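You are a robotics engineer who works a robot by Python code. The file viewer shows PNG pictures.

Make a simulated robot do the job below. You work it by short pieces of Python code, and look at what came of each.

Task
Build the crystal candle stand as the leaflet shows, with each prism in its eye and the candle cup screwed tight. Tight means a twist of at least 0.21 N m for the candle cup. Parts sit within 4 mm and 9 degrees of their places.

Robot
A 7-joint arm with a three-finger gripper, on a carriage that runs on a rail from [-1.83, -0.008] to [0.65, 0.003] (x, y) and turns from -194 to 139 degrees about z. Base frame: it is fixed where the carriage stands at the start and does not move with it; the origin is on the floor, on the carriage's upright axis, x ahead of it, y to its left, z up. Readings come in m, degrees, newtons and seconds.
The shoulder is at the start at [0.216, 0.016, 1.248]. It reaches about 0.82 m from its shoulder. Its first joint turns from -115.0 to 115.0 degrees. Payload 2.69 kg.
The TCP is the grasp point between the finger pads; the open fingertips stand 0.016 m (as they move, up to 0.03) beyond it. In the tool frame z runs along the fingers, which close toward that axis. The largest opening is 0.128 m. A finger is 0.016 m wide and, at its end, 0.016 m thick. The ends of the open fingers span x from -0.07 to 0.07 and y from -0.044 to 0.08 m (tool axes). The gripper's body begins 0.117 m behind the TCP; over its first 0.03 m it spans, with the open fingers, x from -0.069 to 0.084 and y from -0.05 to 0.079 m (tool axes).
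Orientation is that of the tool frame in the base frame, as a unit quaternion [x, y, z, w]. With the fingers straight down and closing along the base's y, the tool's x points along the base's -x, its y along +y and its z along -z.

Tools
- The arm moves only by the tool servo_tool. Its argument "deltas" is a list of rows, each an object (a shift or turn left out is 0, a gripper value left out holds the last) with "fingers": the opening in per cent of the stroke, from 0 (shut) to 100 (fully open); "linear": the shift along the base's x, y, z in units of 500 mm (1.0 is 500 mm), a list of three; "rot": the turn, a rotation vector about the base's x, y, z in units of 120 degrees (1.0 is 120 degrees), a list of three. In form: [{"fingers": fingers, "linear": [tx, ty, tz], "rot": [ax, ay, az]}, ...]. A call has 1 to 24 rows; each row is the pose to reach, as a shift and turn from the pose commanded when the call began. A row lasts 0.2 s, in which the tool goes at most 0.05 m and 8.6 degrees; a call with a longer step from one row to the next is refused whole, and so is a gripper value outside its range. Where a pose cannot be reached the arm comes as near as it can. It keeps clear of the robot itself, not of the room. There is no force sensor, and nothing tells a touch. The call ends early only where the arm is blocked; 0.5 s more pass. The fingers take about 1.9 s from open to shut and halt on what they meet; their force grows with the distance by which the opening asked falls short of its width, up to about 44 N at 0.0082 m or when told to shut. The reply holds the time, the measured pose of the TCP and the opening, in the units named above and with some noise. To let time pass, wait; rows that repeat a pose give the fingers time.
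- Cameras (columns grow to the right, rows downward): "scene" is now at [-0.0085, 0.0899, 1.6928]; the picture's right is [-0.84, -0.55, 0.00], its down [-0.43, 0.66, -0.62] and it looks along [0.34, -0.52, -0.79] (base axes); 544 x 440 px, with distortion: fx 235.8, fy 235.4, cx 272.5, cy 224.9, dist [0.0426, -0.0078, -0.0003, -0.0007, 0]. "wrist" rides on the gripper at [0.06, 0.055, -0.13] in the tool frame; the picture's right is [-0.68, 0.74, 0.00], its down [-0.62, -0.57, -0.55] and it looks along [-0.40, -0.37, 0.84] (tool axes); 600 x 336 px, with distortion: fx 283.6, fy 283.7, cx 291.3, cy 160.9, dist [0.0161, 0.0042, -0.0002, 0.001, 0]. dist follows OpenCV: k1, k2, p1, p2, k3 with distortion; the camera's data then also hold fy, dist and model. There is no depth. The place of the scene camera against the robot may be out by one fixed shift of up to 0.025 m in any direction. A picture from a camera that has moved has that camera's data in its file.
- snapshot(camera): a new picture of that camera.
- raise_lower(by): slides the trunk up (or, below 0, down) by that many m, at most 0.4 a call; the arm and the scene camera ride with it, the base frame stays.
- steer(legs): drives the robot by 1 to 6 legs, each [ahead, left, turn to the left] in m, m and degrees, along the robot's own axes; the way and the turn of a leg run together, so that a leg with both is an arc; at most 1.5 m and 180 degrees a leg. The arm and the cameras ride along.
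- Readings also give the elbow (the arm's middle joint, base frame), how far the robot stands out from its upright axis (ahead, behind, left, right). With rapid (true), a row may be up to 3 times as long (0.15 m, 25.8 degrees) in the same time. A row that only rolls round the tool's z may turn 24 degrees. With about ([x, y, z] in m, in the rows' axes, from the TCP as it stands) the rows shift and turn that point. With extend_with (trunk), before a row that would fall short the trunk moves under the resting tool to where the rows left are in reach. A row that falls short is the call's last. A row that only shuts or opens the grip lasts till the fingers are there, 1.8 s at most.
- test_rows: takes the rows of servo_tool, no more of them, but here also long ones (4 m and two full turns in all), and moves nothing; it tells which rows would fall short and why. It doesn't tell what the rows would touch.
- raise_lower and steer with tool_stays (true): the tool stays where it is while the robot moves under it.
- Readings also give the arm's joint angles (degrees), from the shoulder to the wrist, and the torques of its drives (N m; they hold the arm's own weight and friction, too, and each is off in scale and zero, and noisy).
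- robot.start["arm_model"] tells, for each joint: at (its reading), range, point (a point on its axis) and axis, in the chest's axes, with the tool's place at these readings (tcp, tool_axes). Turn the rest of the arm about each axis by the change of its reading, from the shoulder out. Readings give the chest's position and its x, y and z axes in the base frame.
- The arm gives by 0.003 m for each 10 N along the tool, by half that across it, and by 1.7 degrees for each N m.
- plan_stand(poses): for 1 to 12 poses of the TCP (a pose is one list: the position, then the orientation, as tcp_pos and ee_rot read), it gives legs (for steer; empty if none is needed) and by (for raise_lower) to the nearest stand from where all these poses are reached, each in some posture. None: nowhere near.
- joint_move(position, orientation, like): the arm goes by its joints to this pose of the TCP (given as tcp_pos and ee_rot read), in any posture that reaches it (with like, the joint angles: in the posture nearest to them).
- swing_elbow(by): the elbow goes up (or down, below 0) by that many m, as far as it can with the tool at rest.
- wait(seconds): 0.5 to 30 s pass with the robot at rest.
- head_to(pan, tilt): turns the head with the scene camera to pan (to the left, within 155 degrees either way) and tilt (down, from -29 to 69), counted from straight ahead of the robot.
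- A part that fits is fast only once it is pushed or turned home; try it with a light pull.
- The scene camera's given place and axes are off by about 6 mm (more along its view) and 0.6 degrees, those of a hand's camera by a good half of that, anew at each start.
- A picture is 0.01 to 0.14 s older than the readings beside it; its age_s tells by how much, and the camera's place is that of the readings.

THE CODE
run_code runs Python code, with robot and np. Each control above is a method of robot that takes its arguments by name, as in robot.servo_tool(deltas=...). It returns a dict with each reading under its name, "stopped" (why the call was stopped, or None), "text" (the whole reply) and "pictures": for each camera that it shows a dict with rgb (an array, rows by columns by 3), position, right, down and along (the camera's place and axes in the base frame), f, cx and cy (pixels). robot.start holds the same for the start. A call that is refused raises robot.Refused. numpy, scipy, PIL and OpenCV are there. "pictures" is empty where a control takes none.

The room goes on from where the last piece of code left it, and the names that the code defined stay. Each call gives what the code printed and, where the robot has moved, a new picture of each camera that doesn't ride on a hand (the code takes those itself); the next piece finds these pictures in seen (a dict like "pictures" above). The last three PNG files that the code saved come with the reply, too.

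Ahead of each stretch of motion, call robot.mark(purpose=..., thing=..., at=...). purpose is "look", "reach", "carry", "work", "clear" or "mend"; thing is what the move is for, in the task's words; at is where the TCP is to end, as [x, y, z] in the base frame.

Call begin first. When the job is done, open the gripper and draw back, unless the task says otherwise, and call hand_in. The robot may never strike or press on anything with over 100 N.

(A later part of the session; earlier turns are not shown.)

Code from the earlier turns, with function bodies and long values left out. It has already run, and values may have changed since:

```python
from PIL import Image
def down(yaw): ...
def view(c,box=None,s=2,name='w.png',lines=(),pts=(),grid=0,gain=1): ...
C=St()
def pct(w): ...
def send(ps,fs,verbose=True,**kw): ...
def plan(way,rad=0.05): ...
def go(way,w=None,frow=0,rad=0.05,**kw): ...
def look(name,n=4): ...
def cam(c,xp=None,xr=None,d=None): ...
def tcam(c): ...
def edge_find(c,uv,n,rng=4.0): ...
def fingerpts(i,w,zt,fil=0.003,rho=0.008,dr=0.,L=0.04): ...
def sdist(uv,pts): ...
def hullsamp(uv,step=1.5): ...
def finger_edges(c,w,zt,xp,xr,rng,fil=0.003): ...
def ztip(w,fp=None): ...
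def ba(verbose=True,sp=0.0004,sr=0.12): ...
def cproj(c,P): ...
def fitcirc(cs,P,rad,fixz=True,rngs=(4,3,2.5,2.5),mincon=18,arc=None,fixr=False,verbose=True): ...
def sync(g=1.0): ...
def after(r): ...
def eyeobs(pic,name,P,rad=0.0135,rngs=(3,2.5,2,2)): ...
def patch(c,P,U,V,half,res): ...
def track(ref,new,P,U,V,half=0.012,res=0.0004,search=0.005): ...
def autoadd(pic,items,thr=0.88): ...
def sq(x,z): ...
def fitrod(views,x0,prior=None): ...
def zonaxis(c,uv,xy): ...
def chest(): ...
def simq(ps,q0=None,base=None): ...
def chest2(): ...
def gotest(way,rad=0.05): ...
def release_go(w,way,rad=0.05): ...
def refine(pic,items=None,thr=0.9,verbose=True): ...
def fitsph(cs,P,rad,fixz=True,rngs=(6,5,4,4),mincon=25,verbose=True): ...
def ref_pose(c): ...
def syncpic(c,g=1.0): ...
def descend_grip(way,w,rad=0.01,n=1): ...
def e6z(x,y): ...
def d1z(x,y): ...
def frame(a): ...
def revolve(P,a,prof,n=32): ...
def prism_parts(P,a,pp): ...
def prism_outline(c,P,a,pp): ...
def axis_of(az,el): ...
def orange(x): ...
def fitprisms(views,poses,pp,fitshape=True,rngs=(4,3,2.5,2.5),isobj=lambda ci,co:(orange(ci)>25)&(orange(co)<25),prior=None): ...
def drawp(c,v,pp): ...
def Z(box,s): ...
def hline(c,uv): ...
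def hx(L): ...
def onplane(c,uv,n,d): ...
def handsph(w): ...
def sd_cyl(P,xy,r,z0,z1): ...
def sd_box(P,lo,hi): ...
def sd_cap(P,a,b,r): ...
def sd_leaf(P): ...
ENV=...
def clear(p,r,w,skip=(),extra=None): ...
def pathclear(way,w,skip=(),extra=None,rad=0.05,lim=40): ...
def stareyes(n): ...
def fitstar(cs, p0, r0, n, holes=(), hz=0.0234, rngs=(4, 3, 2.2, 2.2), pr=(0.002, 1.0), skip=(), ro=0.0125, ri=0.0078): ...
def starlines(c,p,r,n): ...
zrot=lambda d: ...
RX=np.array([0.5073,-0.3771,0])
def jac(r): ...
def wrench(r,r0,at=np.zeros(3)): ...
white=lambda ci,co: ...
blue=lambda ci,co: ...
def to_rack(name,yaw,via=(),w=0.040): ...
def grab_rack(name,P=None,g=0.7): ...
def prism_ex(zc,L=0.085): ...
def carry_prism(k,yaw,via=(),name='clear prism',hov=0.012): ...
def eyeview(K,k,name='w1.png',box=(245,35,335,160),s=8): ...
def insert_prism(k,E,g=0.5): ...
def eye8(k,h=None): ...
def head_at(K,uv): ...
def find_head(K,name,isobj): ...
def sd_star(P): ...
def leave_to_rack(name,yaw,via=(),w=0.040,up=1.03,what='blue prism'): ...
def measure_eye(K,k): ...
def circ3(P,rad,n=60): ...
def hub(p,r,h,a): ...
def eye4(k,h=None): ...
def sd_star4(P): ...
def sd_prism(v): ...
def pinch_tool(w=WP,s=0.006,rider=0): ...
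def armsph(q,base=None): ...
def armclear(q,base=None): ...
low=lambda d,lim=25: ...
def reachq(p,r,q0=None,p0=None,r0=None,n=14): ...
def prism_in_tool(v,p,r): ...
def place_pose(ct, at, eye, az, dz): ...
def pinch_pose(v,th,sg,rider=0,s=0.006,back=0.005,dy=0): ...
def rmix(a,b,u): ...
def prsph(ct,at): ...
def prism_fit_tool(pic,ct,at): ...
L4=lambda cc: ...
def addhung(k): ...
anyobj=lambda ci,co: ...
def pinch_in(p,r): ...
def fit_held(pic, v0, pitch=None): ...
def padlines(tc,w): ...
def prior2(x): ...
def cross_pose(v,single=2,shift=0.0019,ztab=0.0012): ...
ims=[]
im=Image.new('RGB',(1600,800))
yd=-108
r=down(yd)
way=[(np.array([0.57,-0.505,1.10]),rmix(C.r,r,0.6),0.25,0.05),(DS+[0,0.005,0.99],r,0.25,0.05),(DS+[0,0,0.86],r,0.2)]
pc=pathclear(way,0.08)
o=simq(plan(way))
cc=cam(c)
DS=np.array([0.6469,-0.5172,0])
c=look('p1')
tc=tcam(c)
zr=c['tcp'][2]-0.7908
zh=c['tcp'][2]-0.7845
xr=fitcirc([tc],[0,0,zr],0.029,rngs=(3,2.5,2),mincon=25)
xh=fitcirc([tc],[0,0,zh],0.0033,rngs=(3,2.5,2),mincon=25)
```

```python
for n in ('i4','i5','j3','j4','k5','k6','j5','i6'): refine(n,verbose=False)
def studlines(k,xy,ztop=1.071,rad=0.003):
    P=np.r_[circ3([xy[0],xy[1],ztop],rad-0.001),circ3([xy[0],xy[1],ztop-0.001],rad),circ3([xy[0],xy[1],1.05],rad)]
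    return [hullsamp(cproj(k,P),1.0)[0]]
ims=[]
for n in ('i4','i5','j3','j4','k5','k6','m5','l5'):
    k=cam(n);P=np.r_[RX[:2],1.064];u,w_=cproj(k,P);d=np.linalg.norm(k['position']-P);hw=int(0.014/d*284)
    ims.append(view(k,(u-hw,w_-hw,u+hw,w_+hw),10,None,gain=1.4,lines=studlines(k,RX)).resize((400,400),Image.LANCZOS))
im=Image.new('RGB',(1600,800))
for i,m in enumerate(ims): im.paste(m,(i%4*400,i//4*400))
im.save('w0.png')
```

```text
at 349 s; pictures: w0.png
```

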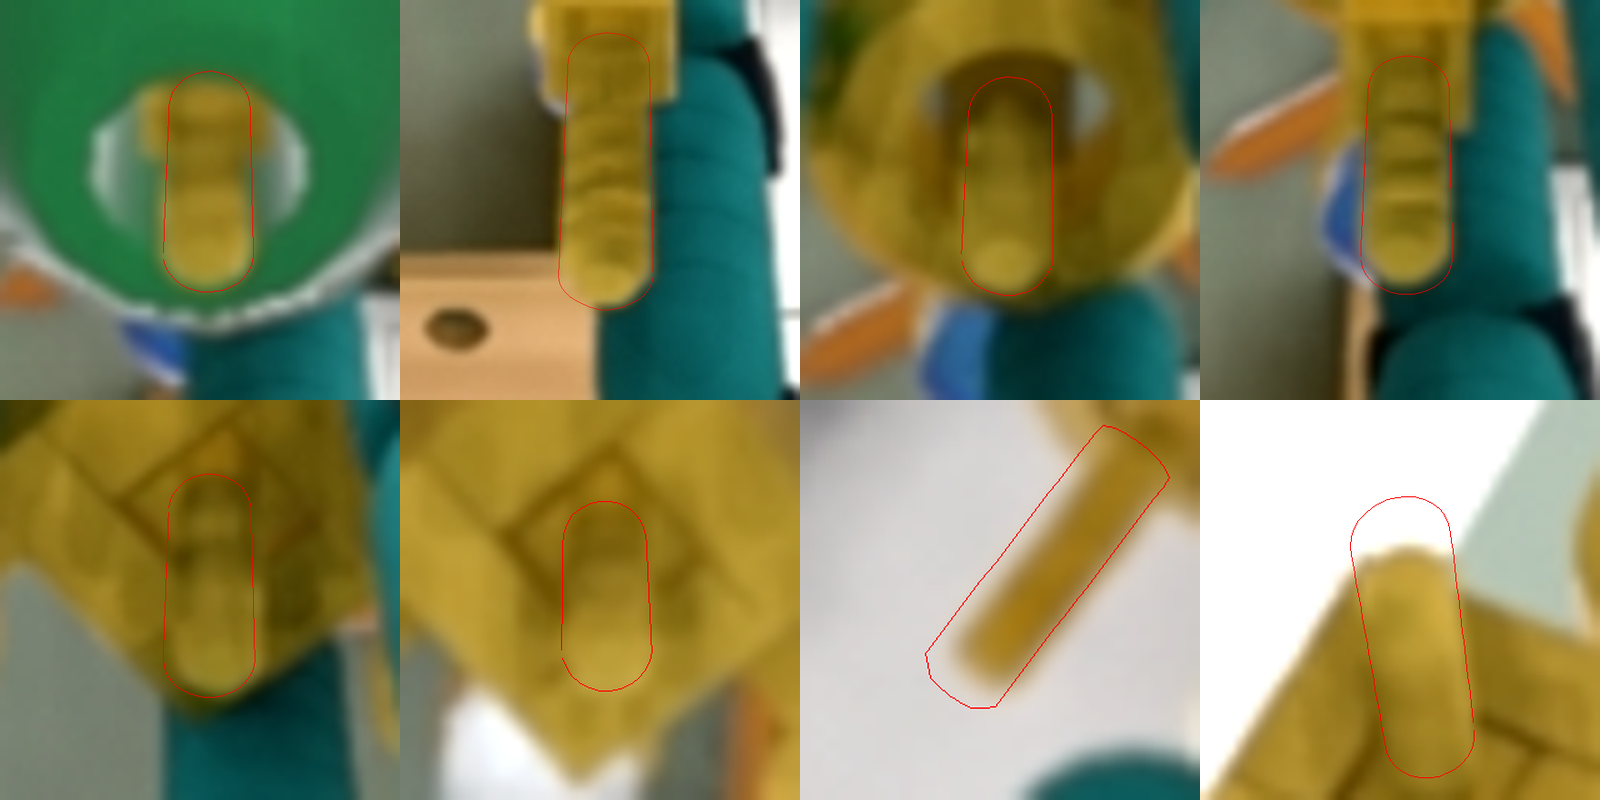

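```python
ENV.pop('dish');ST=np.array([0.50715,-0.3772,0]);hd_=np.array([0.0003,0.0003,0])
rp=down(-47);T=ST-rp.apply(hd_)*[1,1,0]
EXD=np.array([[0.022*np.cos(a),0.022*np.sin(a),0.027,0.007] for a in np.linspace(0,2*np.pi,16,endpoint=False)]+[[0,0,0.027,0.007]])
way=[(C.p+[0,0.002,0.08],C.r,0.12,0.04),(np.array([0.635,-0.48,1.09]),rmix(C.r,rp,0.6),0.22,0.06),(T+[0.025,-0.02,1.128],rp,0.2,0.015),(T+[0,0,1.118],rp,0.08,0.004),(T+[0,0,1.109],rp,0.04)]
pc=pathclear(way,0.0575,extra=EXD,skip=('table',));print(pc);gotest(way)
robot.mark(purpose='carry',thing='clear dish',at=[T[0],T[1],1.082])
go(way)
c=look('p2');print(c['grip']);tc=tcam(c)
xh=fitcirc([tc],[0.0002,0.0003,0.029],0.0033,rngs=(2.5,2),mincon=15)
cc=refine('p2');pp_,rr_=ref_pose(c);print(pp_,(pp_+rr_.apply([0.0003,0.0003,0.0335])-ST)*1e3)
view(cc,None,2,'w0.png')
view(tc,(250,90,330,160),12,'w.png',lines=[cproj(tc,circ3([0.0002,0.0003,0.029],0.00335))]+studlines(cc,ST,1.0702),gain=1.3)
```

```text
{'rod': 3.0, 'leaf': 23.6, 'star4': 26.5, 'H0': 34.7, 'H3': 34.7, 'H2': 34.8, 'H1': 34.8}
t 352.2 rows 15 tcp [0.5074, -0.3776, 1.1107] err mm [0.3 0.  1.7] deg [-0.05 -0.11  0.08] grip 0.0567 q [-15.4, 47.6, 0.3, 138.9, -12.2, 47.5, -58.2] tq [0.17, 0.09, -6.72, -4.5, -0.09, 0.14, 0.0] chest z 1.2564 stopped None
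0.0567
circle [0.0003 0.0002 0.029 ] dia mm 6.9 rms 0.06 n 52
p2 12 adj mm [ 0.33 -0.31 -0.27] deg [ 0.    0.12 -0.  ] rms 0.15
[ 0.5077 -0.3779  1.1104] [   0.5845   -0.3149 1076.9283]
at 352 s; pictures: scene, w0.png, w.png
```

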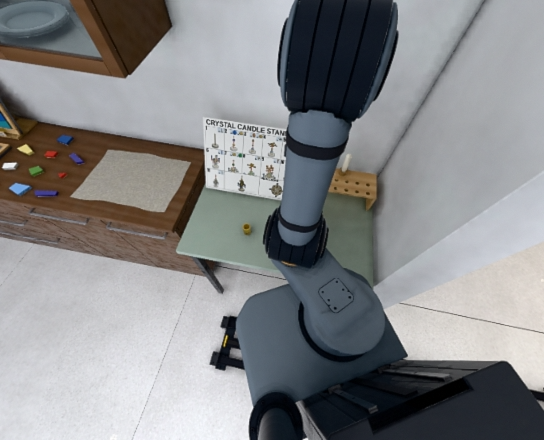

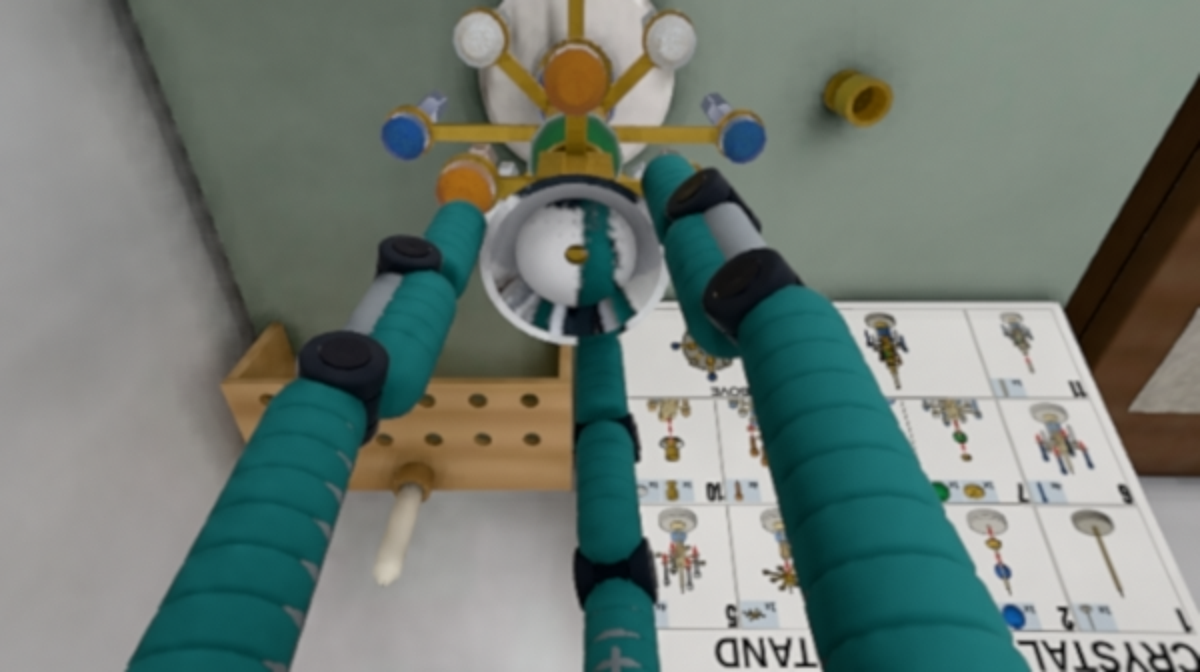

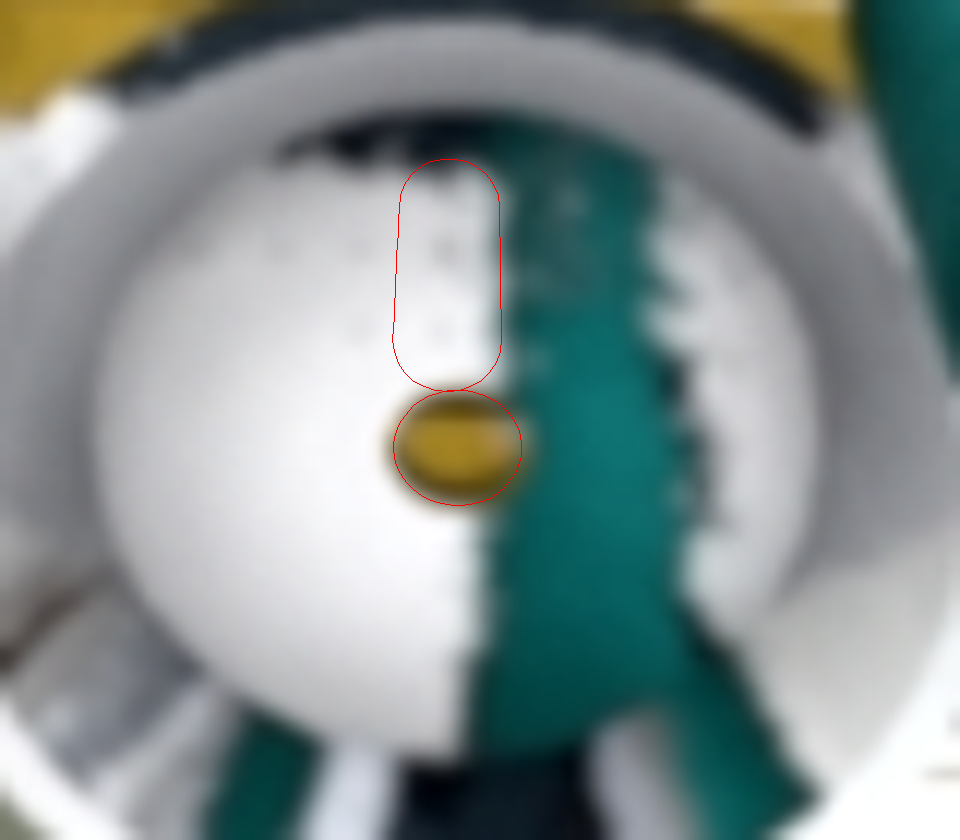

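```python
r0=C.last
T2=C.p*[1,1,0]+[-0.0004,0.0002,0]
rr=go([(T2+[0,0,1.105],rp,0.02),(T2+[0,0,1.098],rp,0.015)],rad=0.002)
c=look('p3');print(c['grip'],wrench(rr,r0));tc=tcam(c)
cc=refine('p3');pp_,rr_=ref_pose(c);print(pp_,(pp_+rr_.apply([0.0003,0.0003,0.0335])-ST)*1e3)
view(tc,(230,70,350,180),8,'w.png',lines=[cproj(tc,circ3([0.0002,0.0003,0.029],0.00335)),cproj(tc,circ3(xr[:3],xr[3]))]+studlines(cc,ST,1.0702),gain=1.3)
```

```text
t 353.4 rows 4 tcp [0.506, -0.3773, 1.0984] err mm [-0.7  0.1  0.4] deg [ 0.06 -0.15  0.08] grip 0.0567 q [-15.5, 48.0, 2.3, 140.2, -11.2, 43.5, -57.2] tq [-0.31, 0.11, -6.88, -3.91, 0.04, 0.05, -0.02] chest z 1.2564 stopped None
0.0567 [-0.7687  0.3778  2.3481  0.0061  0.0013 -0.0185]
p3 13 adj mm [ 0.51 -0.41  0.07] deg [-0.12  0.14 -0.07] rms 0.18
[ 0.5065 -0.3777  1.0985] [  -0.6226   -0.1194 1064.9712]
at 353 s; pictures: scene, w.png
```

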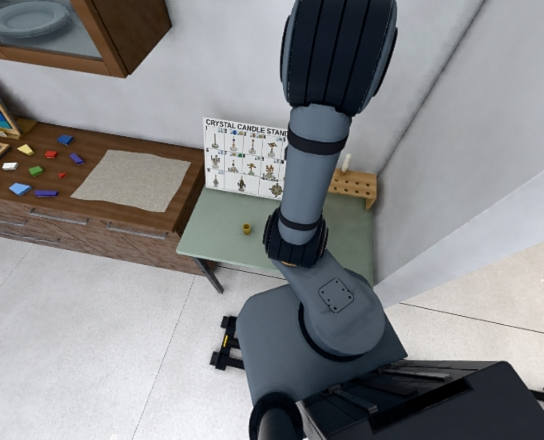

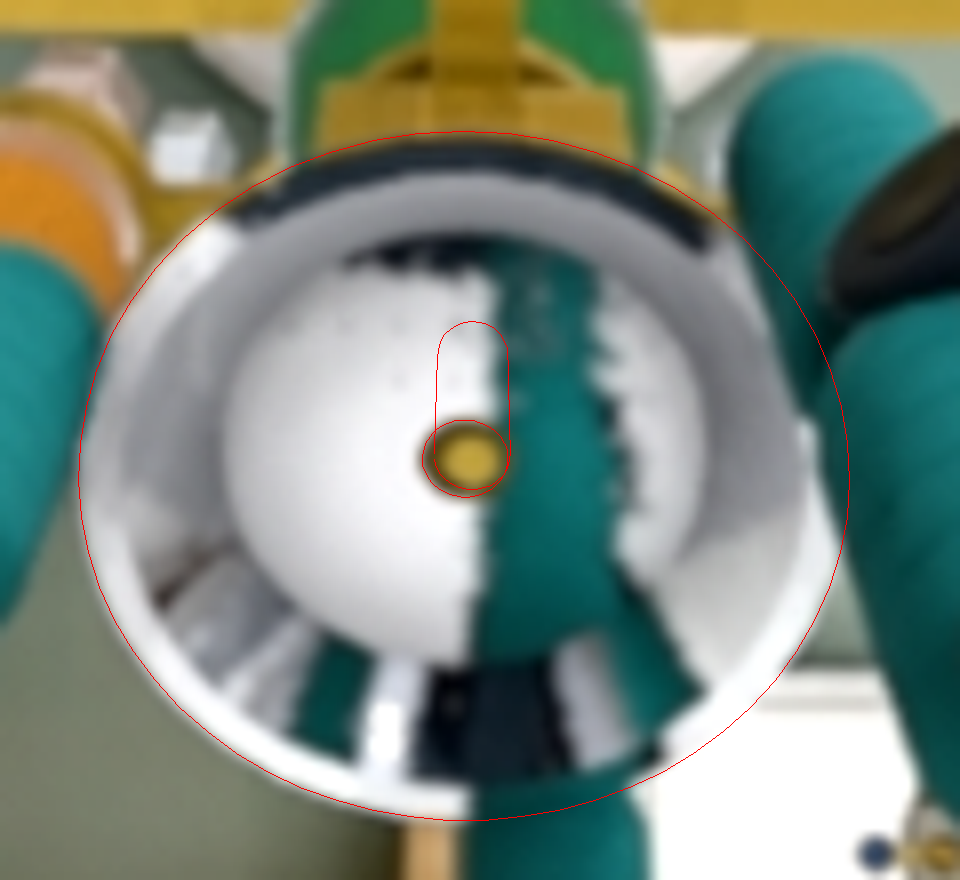

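```python
r0=C.last
rr=go([(T2+[0.0004,0,1.0815],rp,0.025)],rad=0.002)
c=look('p4');print(c['grip'],wrench(rr,r0));tc=tcam(c)
cc=refine('p4');pp_,rr_=ref_pose(c);print(pp_,(pp_+rr_.apply([0.0003,0.0003,0.0335])-ST)*1e3)
view(tc,(230,70,350,180),8,'w.png',lines=[cproj(tc,circ3([0.0002,0.0003,0.029],0.00335)),cproj(tc,circ3(xr[:3],xr[3]))]+studlines(cc,ST,1.0702),gain=1.3)
```

```text
t 354.6 rows 4 tcp [0.5074, -0.3776, 1.0827] err mm [ 0.3 -0.2  1.2] deg [ 0.06 -0.15  0.08] grip 0.0567 q [-19.5, 53.7, 6.6, 140.2, -9.8, 38.6, -57.7] tq [0.43, 0.08, -7.82, -3.63, -0.06, 0.02, 0.02] chest z 1.2564 stopped None
0.0567 [ 0.8489 -0.152  -1.1933  0.004  -0.0011  0.0371]
p4 13 adj mm [-0.01 -0.15 -0.18] deg [-0.02  0.16 -0.07] rms 0.15
[ 0.5074 -0.3777  1.0825] [   0.2423   -0.1014 1049.0183]
at 355 s; pictures: scene, w.png
```

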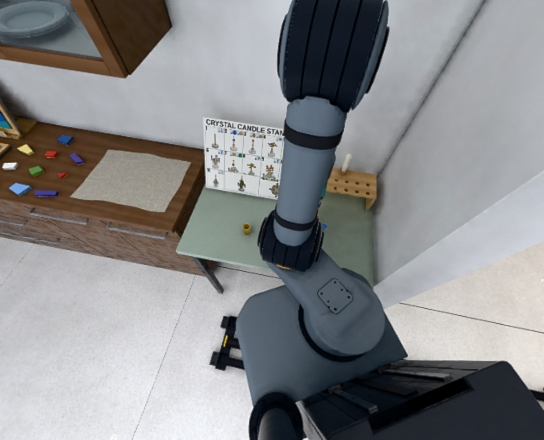

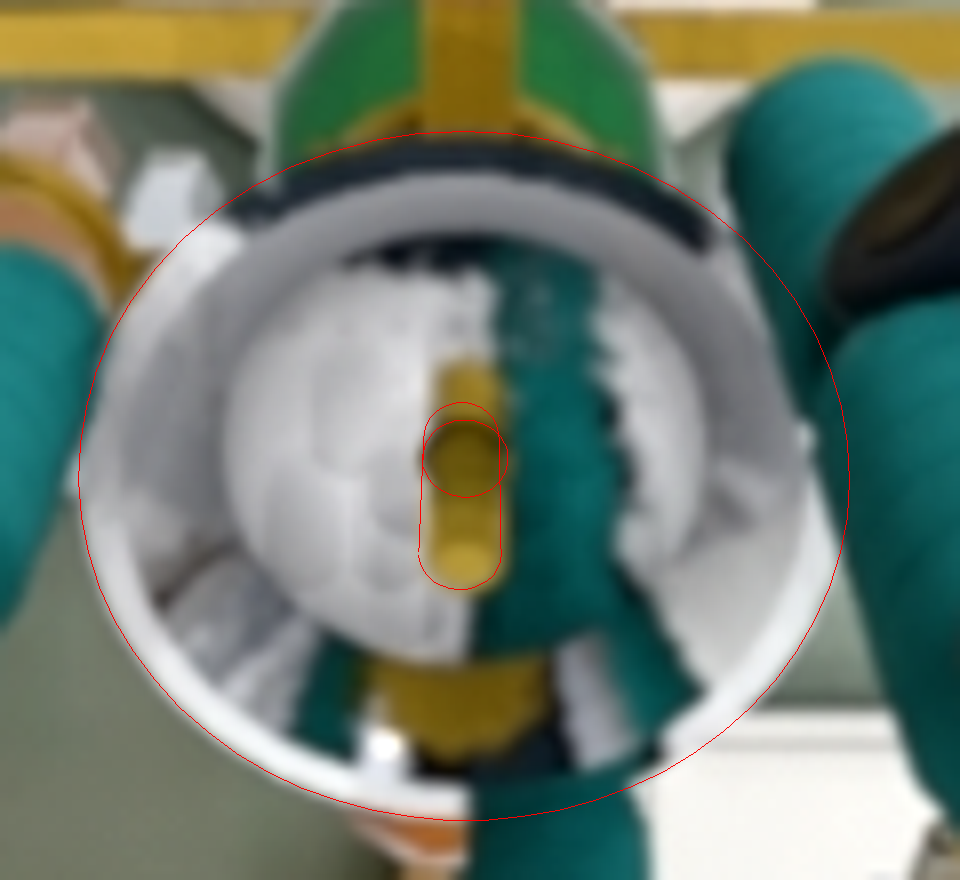

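```python
p_=C.p-[0,0,0.001]
robot.mark(purpose='clear',thing='clear dish',at=[T[0],T[1],1.12])
up=plan([(p_,rp,0.03,0.0005),(T+[0,0,1.12],rp,0.12)])
send([(p_,rp)]*3+up[1:],[C.f]+[pct(0.07)]*(1+len(up)))
c=look('p5');cc=refine('p5')
xr5=fitcirc([cc],[ST[0],ST[1],1.0595],0.029,rngs=(3,2.5,2),mincon=25)
view(cc,(220,30,360,170),7,'w.png',lines=[cproj(cc,circ3(xr5[:3],xr5[3]))]+studlines(cc,ST,1.0702),gain=1.1)
ENV['dish']=lambda P: sd_cyl(P,ST,0.029,1.048,1.0595)
```

```text
t 356.5 rows 5 tcp [0.5066, -0.378, 1.1206] err mm [-0.5 -0.4  0.6] deg [-0.05 -0.11  0.08] grip 0.0702 q [-21.5, 56.4, 1.2, 134.2, -13.6, 52.0, -62.1] tq [0.04, -0.17, -6.83, -4.42, -0.02, 0.11, 0.03] chest z 1.2559 stopped None
p5 13 adj mm [ 0.36 -0.49  0.11] deg [-0.16  0.06 -0.04] rms 0.16
circle [ 0.5072 -0.3771  1.0595] dia mm 57.9 rms 0.18 n 60
at 356 s; pictures: scene, w.png
```

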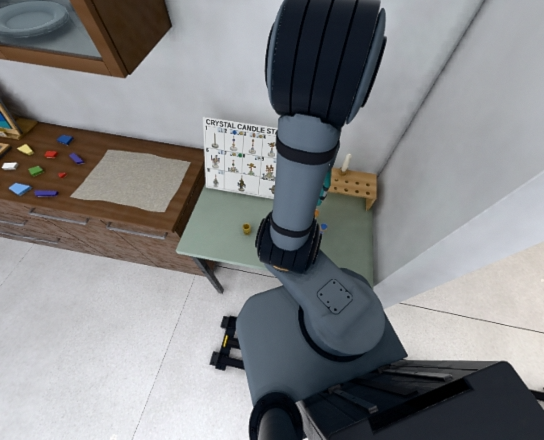

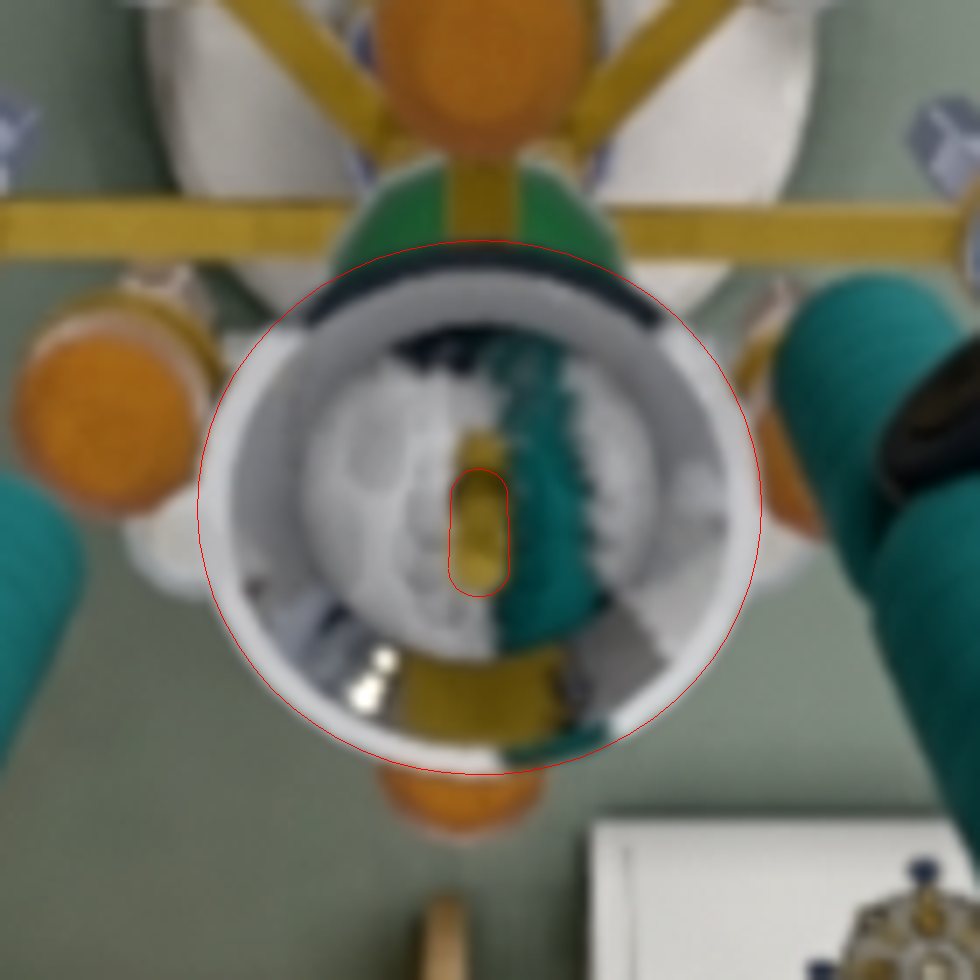

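```python
PK=np.array([0.712,-0.388,0]);yc=-12;r=down(yc)
way=[(T+[0.07,0,1.125],rmix(C.r,r,0.25),0.25,0.04),(PK+[-0.005,0,1.03],r,0.25,0.06),(PK+[0,0,0.885],r,0.2)]
pc=pathclear(way,0.07);print(pc,low(clear(PK+[0,0,0.831],r,0.06),40));gotest(way+[(PK+[0,0,0.831],r)])
robot.mark(purpose='reach',thing='candle cup',at=[PK[0],PK[1],0.831])
go(way,w=0.058,frow=5)
c=look('q0');cc=cam(c)
VS=[cc]+[cam(n) for n in ('n2','n3','j1','k0')]
xo=fitcirc(VS,[0.712,-0.388,0.825],0.0115,fixz=False,rngs=(3,2.5,2,2),mincon=20)
xo1=fitcirc([cc],xo[:3],0.0115,rngs=(3,2.5,2,2),mincon=20)
ims=[]
for k in VS+[cam('l6')]:
    P=np.r_[xo[:2],0.803];u,w_=cproj(k,P);d=np.linalg.norm(k['position']-P);hw=int(0.038/d*284*1.15)
    ims.append(view(k,(u-hw,w_-hw,u+hw,w_+hw),8,None,gain=1.2,lines=[cproj(k,circ3(xo[:3],xo[3])),cproj(k,circ3(xo[:3],0.016)),cproj(k,circ3(np.r_[xo[:2],0.78],0.016)),cproj(k,circ3(np.r_[xo[:2],0.801],0.016))]).resize((500,500),Image.LANCZOS))
im=Image.new('RGB',(1500,1000))
for i,m in enumerate(ims): im.paste(m,(i%3*500,i//3*500))
im.save('w0.png')
```

```text
{'rod': 20.9, 'dish': 24.5, 'H0': 25.1, 'cup': 33.4, 'star4': 39.5} {'cup': 10.0, 'table': 21.3}
t 359.1 rows 11 tcp [0.7115, -0.3872, 0.8851] err mm [-0.5  0.8  0.1] deg [ 0.01  0.11 -0.17] grip 0.058 q [-42.3, 43.2, 56.0, 115.4, -2.8, 10.0, -51.5] tq [-0.83, 0.53, -14.5, -1.59, 0.09, -0.01, -0.01] chest z 1.2588 stopped None
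circle [ 0.7115 -0.3869  0.8257] dia mm 23.2 rms 0.51 n 347
circle [ 0.7109 -0.3874  0.8257] dia mm 23.0 rms 0.1 n 72
at 359 s; pictures: scene, w0.png
```

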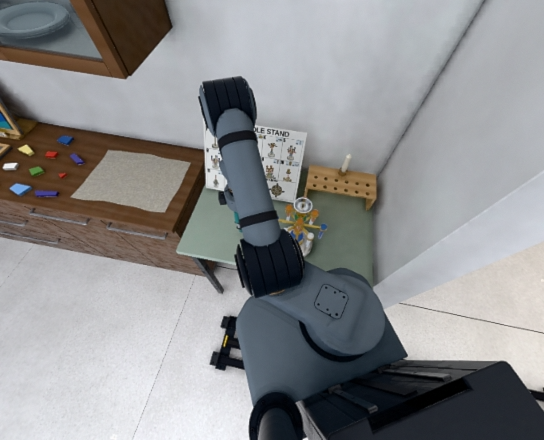

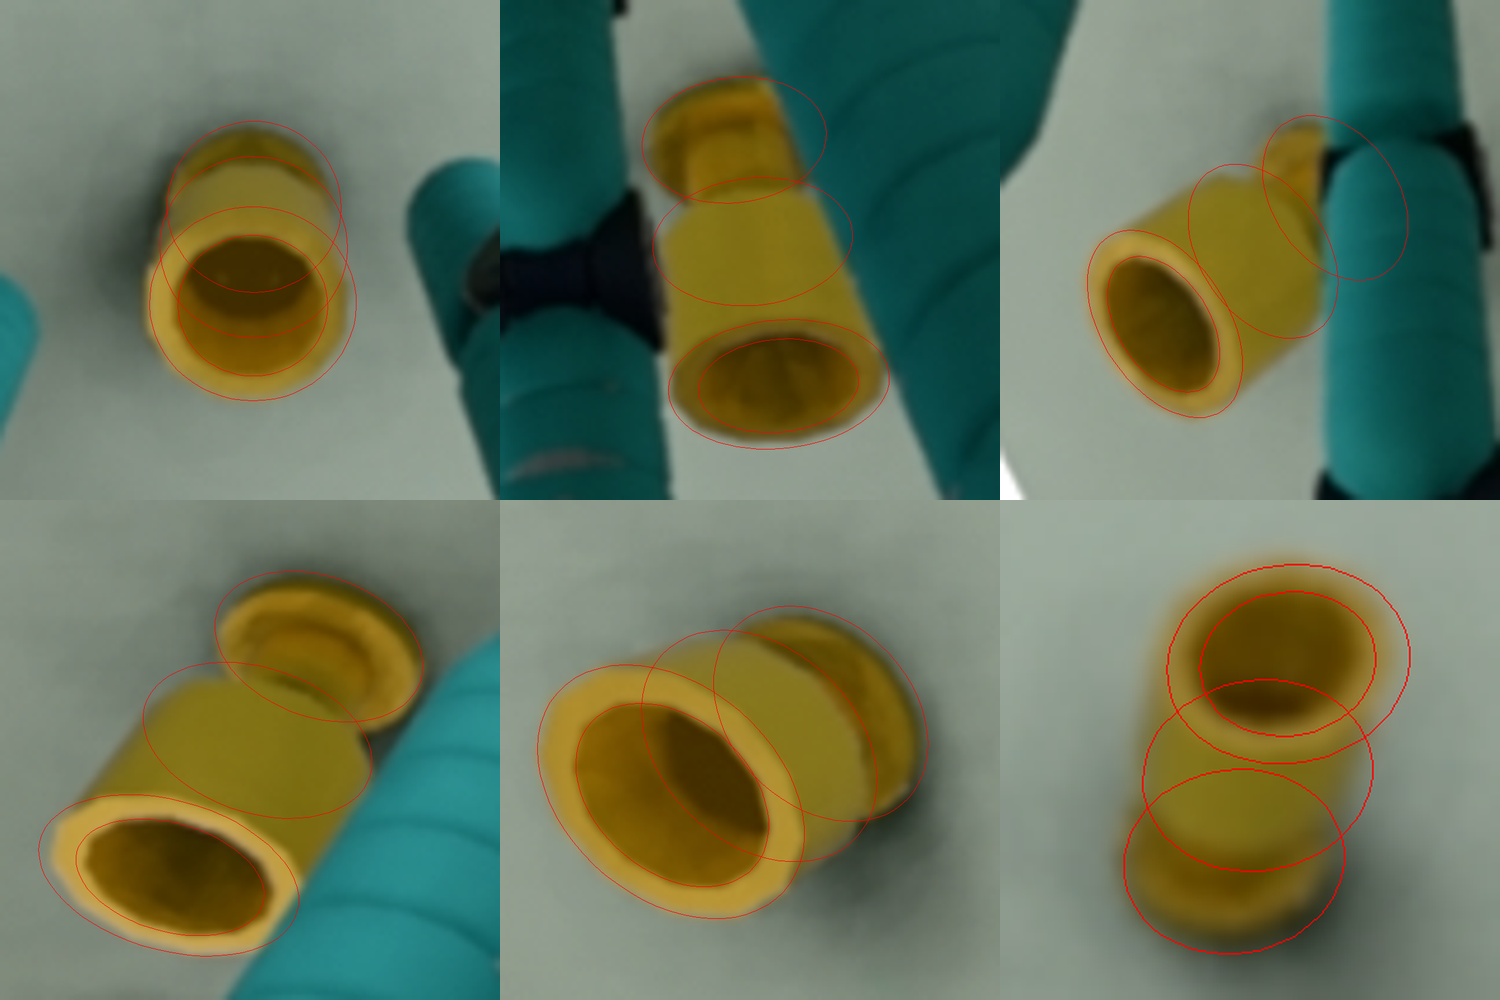

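```python
PK=np.array([0.7112,-0.3873,0])
way=[(PK+[0,0,0.85],r,0.09),(PK+[0,0,0.831],r,0.045)]
o=simq(plan(way));print(o)
for yend in (40,50,55,60):
    rp=down(yend)
    w2=[(PK+[0,0,0.831],r),(PK+[0,0,0.95],r,0.15,0.05),(np.array([0.66,-0.385,1.14]),rmix(r,rp,0.6),0.22,0.06),(ST+[0.02,0,1.145],rp,0.2,0.012),(ST+[0,0,1.128],rp,0.06)]
    print(yend,simq(plan(w2))[-1],pathclear(w2,0.031,skip=('cup','table')))
```

```text
[(array([-42.,  43.,  58., 114.,  -2.,   9., -52.]), True), (array([-42.,  43.,  61., 113.,  -2.,   7., -51.]), True), (array([-42.,  43.,  63., 112.,  -1.,   6., -51.]), True), (array([-42.,  43.,  65., 111.,  -1.,   5., -51.]), True), (array([-42.,  43.,  66., 110.,  -1.,   4., -50.]), True)]
40 (array([  -9.,   37.,   -4.,  139.,  -14.,   53., -143.]), True) {'rod': 28.6, 'dish': 39.2}
50 (array([  -7.,   35.,   -5.,  140.,  -14.,   53., -152.]), True) {'rod': 28.6, 'dish': 39.2}
55 (array([  -7.,   34.,   -5.,  140.,  -14.,   53., -156.]), True) {'rod': 28.6, 'dish': 39.2}
60 (array([  -6.,   32.,   -5.,  140.,  -14.,   52., -161.]), True) {'rod': 28.6, 'dish': 39.2}
at 359 s; pictures: none, as the robot has not moved
```

```python
sync(0.5)
descend_grip(way,0.029,n=2)
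c=look('q1');print(c['grip']);tc=tcam(c)
zt0=c['tcp'][2]-0.8257
xc=fitcirc([tc],[0,0,zt0],0.0115,rngs=(3,2.5,2),mincon=20)
view(tc,(235,80,345,190),8,'w0.png',lines=[cproj(tc,circ3(xc[:3],xc[3])),cproj(tc,circ3([0.0003,0.0003,zt0+0.0455],0.015)),cproj(tc,circ3([0.0003,0.0003,zt0+0.0425],0.015))],gain=1.2)
```

```text
t 361.3 rows 8 tcp [0.7106, -0.3872, 0.8322] err mm [-0.6  0.1  1.2] deg [-0.1   0.13 -0.17] grip 0.0318 q [-41.8, 42.8, 66.3, 110.2, -1.6, 3.9, -49.6] tq [-0.17, 0.05, -14.19, -1.35, 0.02, 0.11, 0.02] chest z 1.2587 stopped None
0.0318
circle [-0.0004  0.0003  0.0065] dia mm 23.8 rms 0.29 n 58
at 361 s; pictures: scene, w0.png
```

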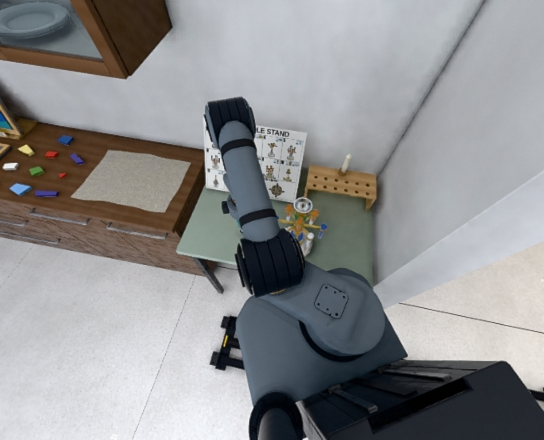

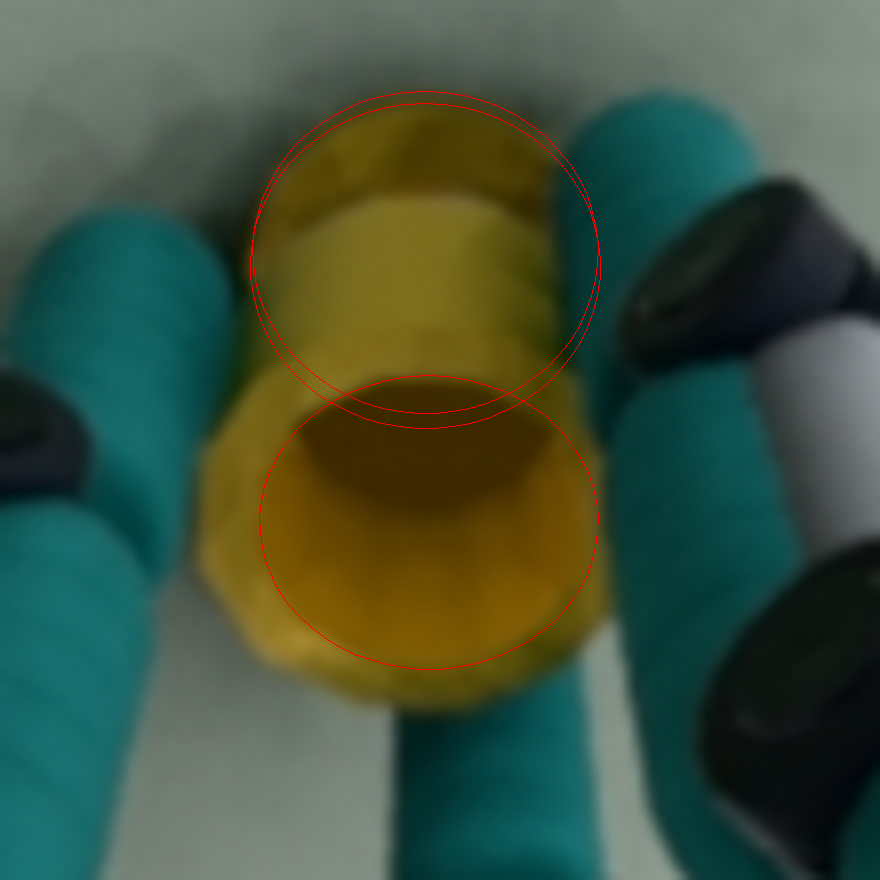

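```python
ENV.pop('cup');YS=55;rp=down(YS);hc=np.array([0.0002,0.0003,0.0518]);T=ST-rp.apply(hc)*[1,1,0]
EXC=np.array([[0.011*np.cos(a),0.011*np.sin(a),0.048,0.004] for a in np.linspace(0,2*np.pi,12,endpoint=False)]+[[0,0,0.048,0.004]])
way=[(PK+[0,0,0.96],r,0.15,0.05),(np.array([0.65,-0.385,1.145]),rmix(r,rp,0.6),0.22,0.06),(T+[0.02,0,1.145],rp,0.2,0.012),(T+[0,0,1.136],rp,0.06,0.004),(T+[0,0,1.127],rp,0.035)]
pc=pathclear(way,0.0318,extra=EXC,skip=('table',));print(pc);gotest(way)
robot.mark(purpose='carry',thing='candle cup',at=[T[0],T[1],1.115])
go(way)
c=look('q2');print(c['grip']);tc=tcam(c)
cc=refine('q2');pp_,rr_=ref_pose(c);print(pp_,(pp_+rr_.apply(hc)-ST)*1e3)
xd=fitcirc([cc],xr5[:3],0.029,rngs=(3,2.5,2),mincon=25,fixr=True);print((xd[:2]-xr5[:2])*1e3)
view(cc,None,2,'w0.png')
view(tc,(225,45,355,190),7,'w.png',lines=[cproj(tc,circ3(xc[:3],xc[3])),cproj(tc,circ3([0.0003,0.0003,zt0+0.0425],0.015)),cproj(cc,circ3(xr5[:3],xr5[3]))],gain=1.2)
```

```text
{'rod': 3.0, 'dish': 15.5, 'star4': 26.5, 'H0': 38.1, 'H1': 38.3, 'H3': 38.5, 'H2': 38.7}
t 365.1 rows 17 tcp [0.5085, -0.3773, 1.1268] err mm [ 1.  -0.1 -0.2] deg [0.1  0.05 0.18] grip 0.0318 q [-4.5, 30.2, -5.6, 140.1, -14.1, 53.3, -155.2] tq [-0.63, 0.34, -6.04, -4.72, -0.11, 0.16, 0.06] chest z 1.2557 stopped None
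0.0318
q2 14 adj mm [-0.39  0.08  0.13] deg [0.05 0.05 0.04] rms 0.19
[ 0.5081 -0.3772  1.1269] [   0.5023    0.1258 1075.1353]
circle [ 0.5075 -0.3772  1.0595] dia mm 58.0 rms 0.25 n 27
[ 0.2625 -0.1117]
at 365 s; pictures: scene, w0.png, w.png
```

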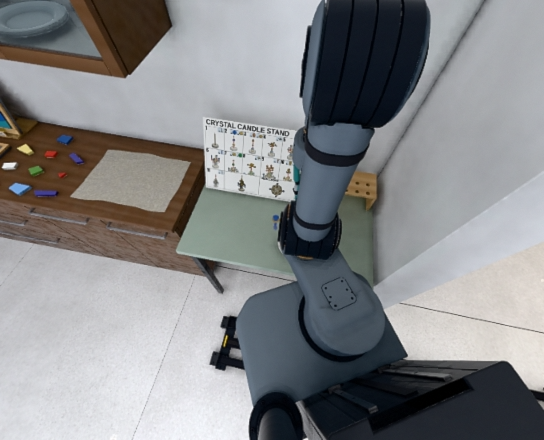

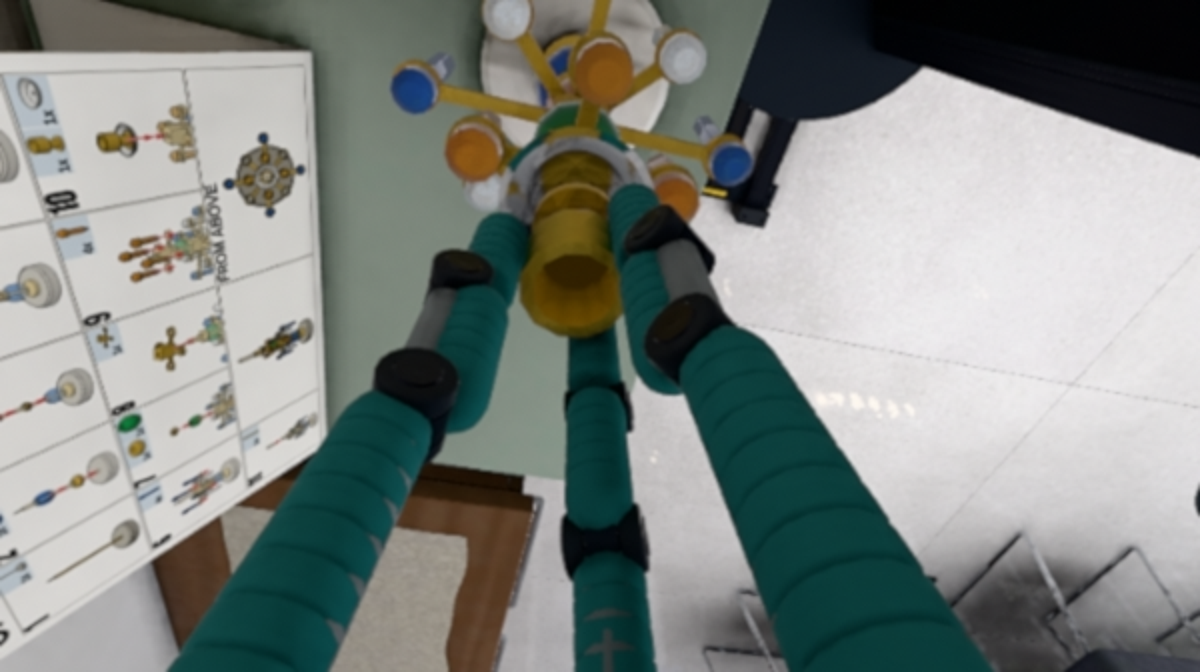

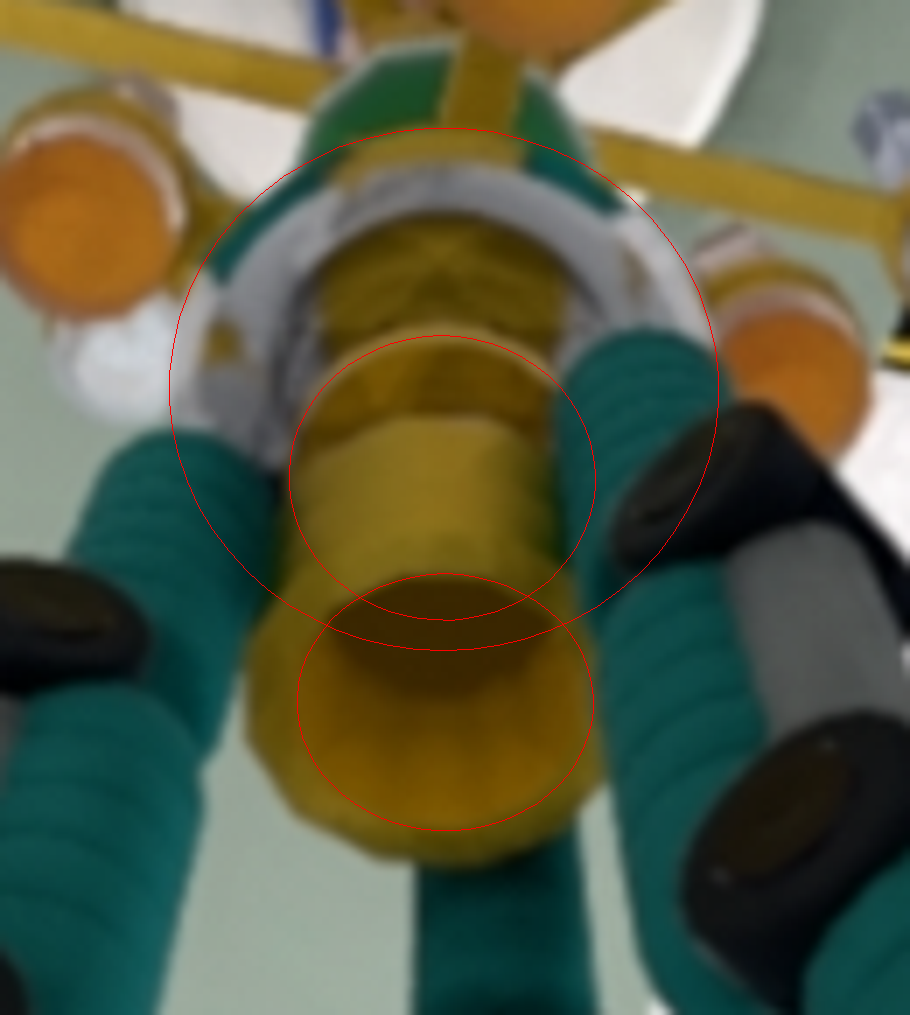

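```python
s=robot.snapshot(camera='wrist');print([k for k in s if k!='pictures'])
r_free=C.last
T2=C.p*[1,1,0]+[-0.0003,0,0]
rr=go([(T2+[0,0,1.117],rp,0.015)])
c=look('q3');print(c['grip'],wrench(rr,r_free));tc=tcam(c)
cc=refine('q3');pp_,rr_=ref_pose(c);print(pp_,(pp_+rr_.apply(hc)-ST)*1e3)
xd=fitcirc([cc],xr5[:3],0.029,rngs=(3,2.5,2),mincon=25,fixr=True);print((xd[:2]-xr5[:2])*1e3)
view(tc,(225,45,355,190),7,'w.png',lines=[cproj(tc,circ3(xc[:3],xc[3])),cproj(tc,circ3([0.0003,0.0003,zt0+0.0425],0.015)),cproj(cc,circ3(xr5[:3],xr5[3]))],gain=1.2)
```

```text
['stopped', 'text', 'taken']
t 366.3 rows 4 tcp [0.508, -0.3776, 1.117] err mm [ 0.8 -0.4  0. ] deg [0.1  0.05 0.18] grip 0.0318 q [-4.7, 30.3, -4.1, 141.5, -13.2, 49.8, -154.2] tq [0.09, 0.09, -5.78, -4.13, 0.05, -0.03, 0.01] chest z 1.2557 stopped None
0.0318 [-0.8558  0.8257  4.1564 -0.0002  0.0104 -0.0406]
q3 13 adj mm [-0.26 -0.03  0.19] deg [0.02 0.04 0.04] rms 0.19
[ 0.5077 -0.3776  1.1172] [   0.1483   -0.3192 1065.3954]
circle [ 0.5074 -0.3774  1.0595] dia mm 58.0 rms 0.33 n 19
[ 0.2119 -0.3122]
at 366 s; pictures: scene, w.png
```

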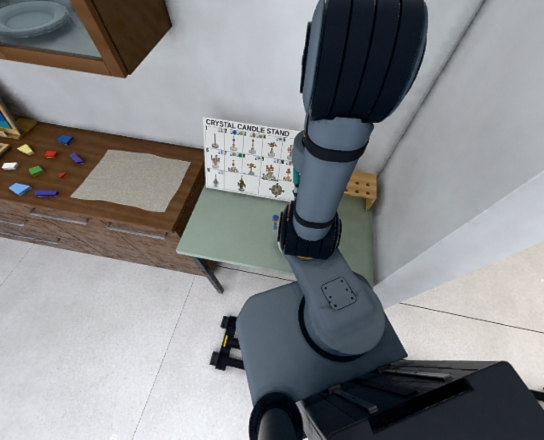

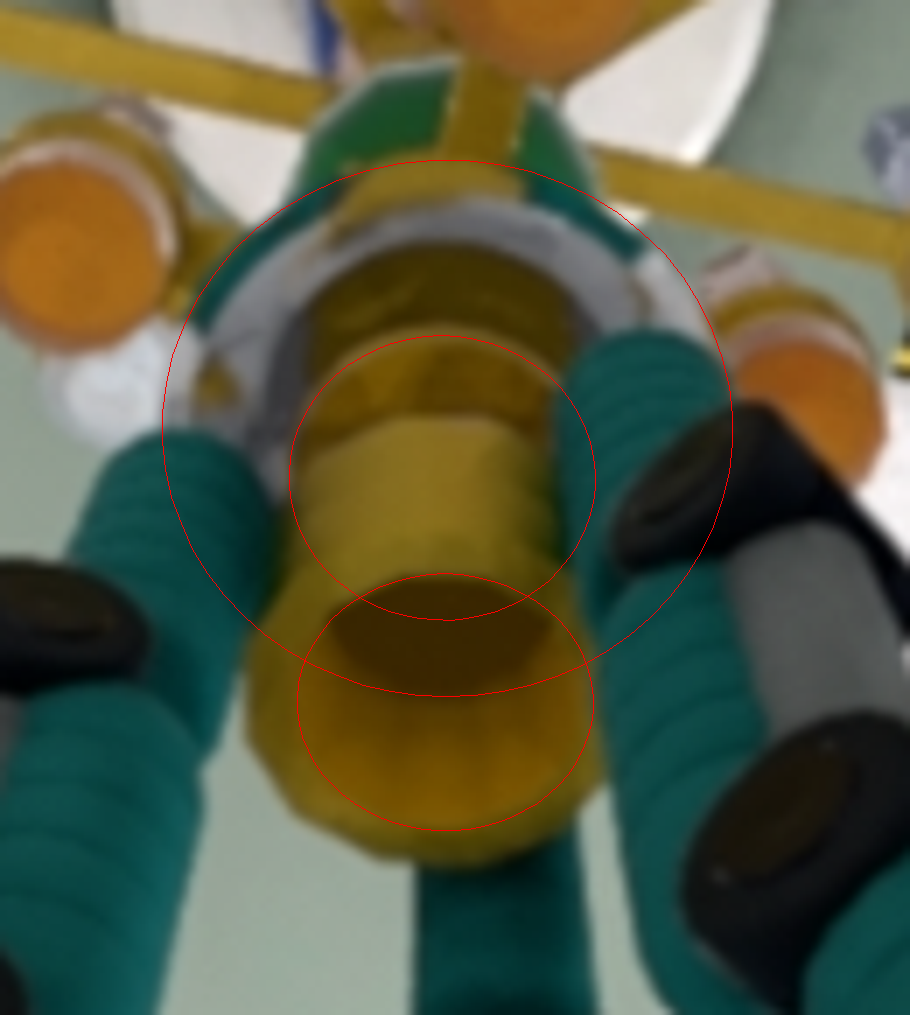

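```python
r1=C.last
rr=go([(T2+[0,0,1.112],rp,0.012)])
c=look('q4');print(c['grip'],wrench(rr,r1));tc=tcam(c)
cc=refine('q4');pp_,rr_=ref_pose(c);print(pp_,(pp_+rr_.apply(hc)-ST)*1e3)
view(tc,(225,45,355,190),7,'w.png',lines=[cproj(tc,circ3(xc[:3],xc[3])),cproj(tc,circ3([0.0003,0.0003,zt0+0.0425],0.015)),cproj(cc,circ3(xr5[:3],xr5[3]))],gain=1.2)
```

```text
t 367.4 rows 3 tcp [0.5067, -0.3773, 1.1131] err mm [-0.5 -0.1  1.1] deg [0.05 0.15 0.18] grip 0.0318 q [-4.7, 30.4, -3.3, 142.2, -12.6, 48.0, -153.7] tq [0.25, -0.1, -5.7, -4.46, 0.06, -0.04, 0.06] chest z 1.2557 stopped None
0.0318 [ 0.0359  0.1826 -0.7401 -0.0019 -0.0039  0.0453]
q4 12 adj mm [0.32 0.04 0.06] deg [ 0.04 -0.05  0.04] rms 0.2
[ 0.507  -0.3773  1.1132] [  -0.5793    0.0257 1061.3561]
at 367 s; pictures: scene, w.png
```

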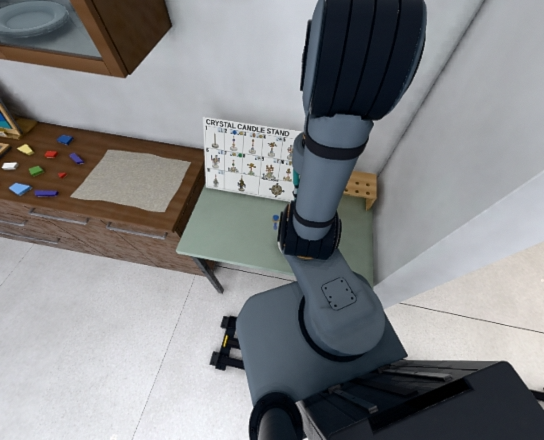

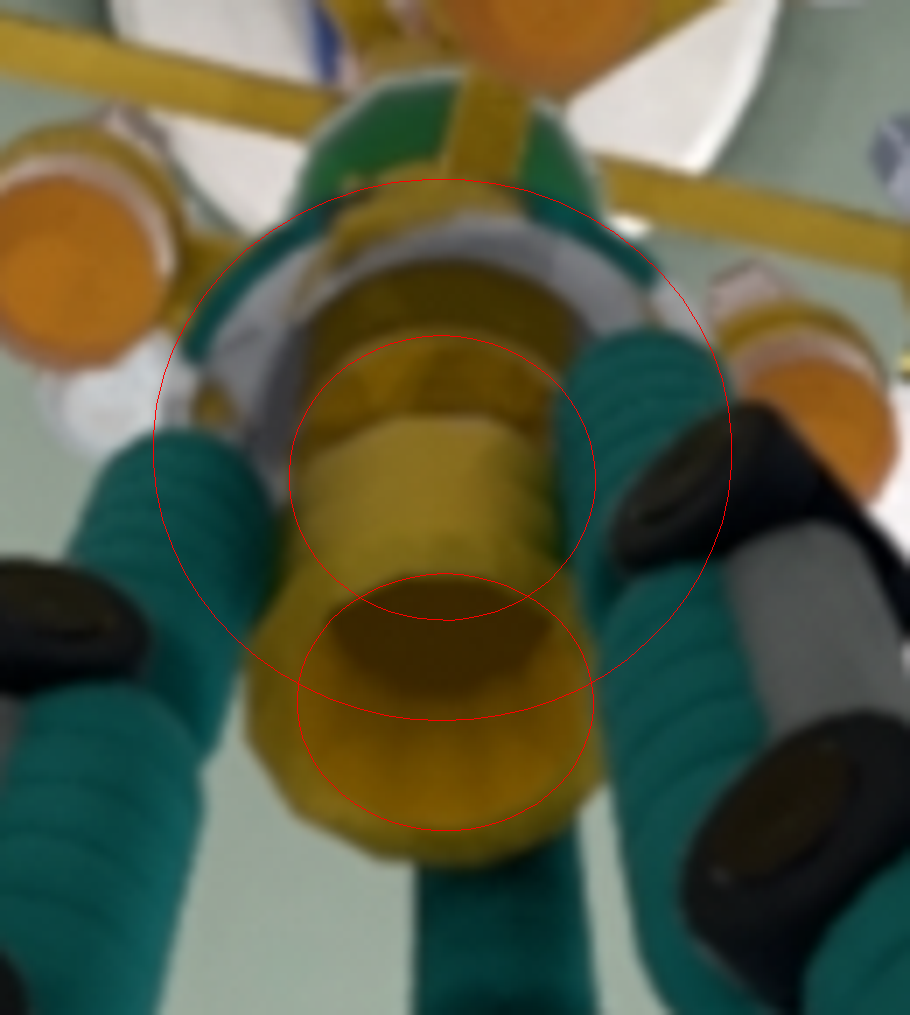

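```python
r1=C.last
rr=go([(T2+[0.0002,0,1.108],rp,0.012)])
c=look('q5');print(c['grip'],wrench(rr,r1));tc=tcam(c)
cc=refine('q5');pp_,rr_=ref_pose(c);print(pp_,(pp_+rr_.apply(hc)-ST)*1e3)
view(tc,(225,45,355,190),7,'w.png',lines=[cproj(tc,circ3(xc[:3],xc[3])),cproj(tc,circ3([0.0003,0.0003,zt0+0.0425],0.015)),cproj(cc,circ3(xr5[:3],xr5[3]))],gain=1.2)
```

```text
t 368.0 rows 2 tcp [0.5076, -0.3779, 1.107] err mm [ 0.2 -0.7 -1. ] deg [0.26 0.   0.18] grip 0.0318 q [-4.7, 30.5, -2.7, 142.7, -12.3, 46.7, -153.4] tq [-0.49, 0.19, -6.56, -4.42, 0.12, -0.2, -0.01] chest z 1.2557 stopped None
0.0318 [-0.5622  0.4472 -0.4764  0.0066  0.0031 -0.066 ]
q5 13 adj mm [-0.29 -0.23  0.75] deg [-0.15 -0.03  0.03] rms 0.25
[ 0.5073 -0.3781  1.1078] [  -0.1755   -0.8206 1055.9546]
at 368 s; pictures: scene, w.png
```

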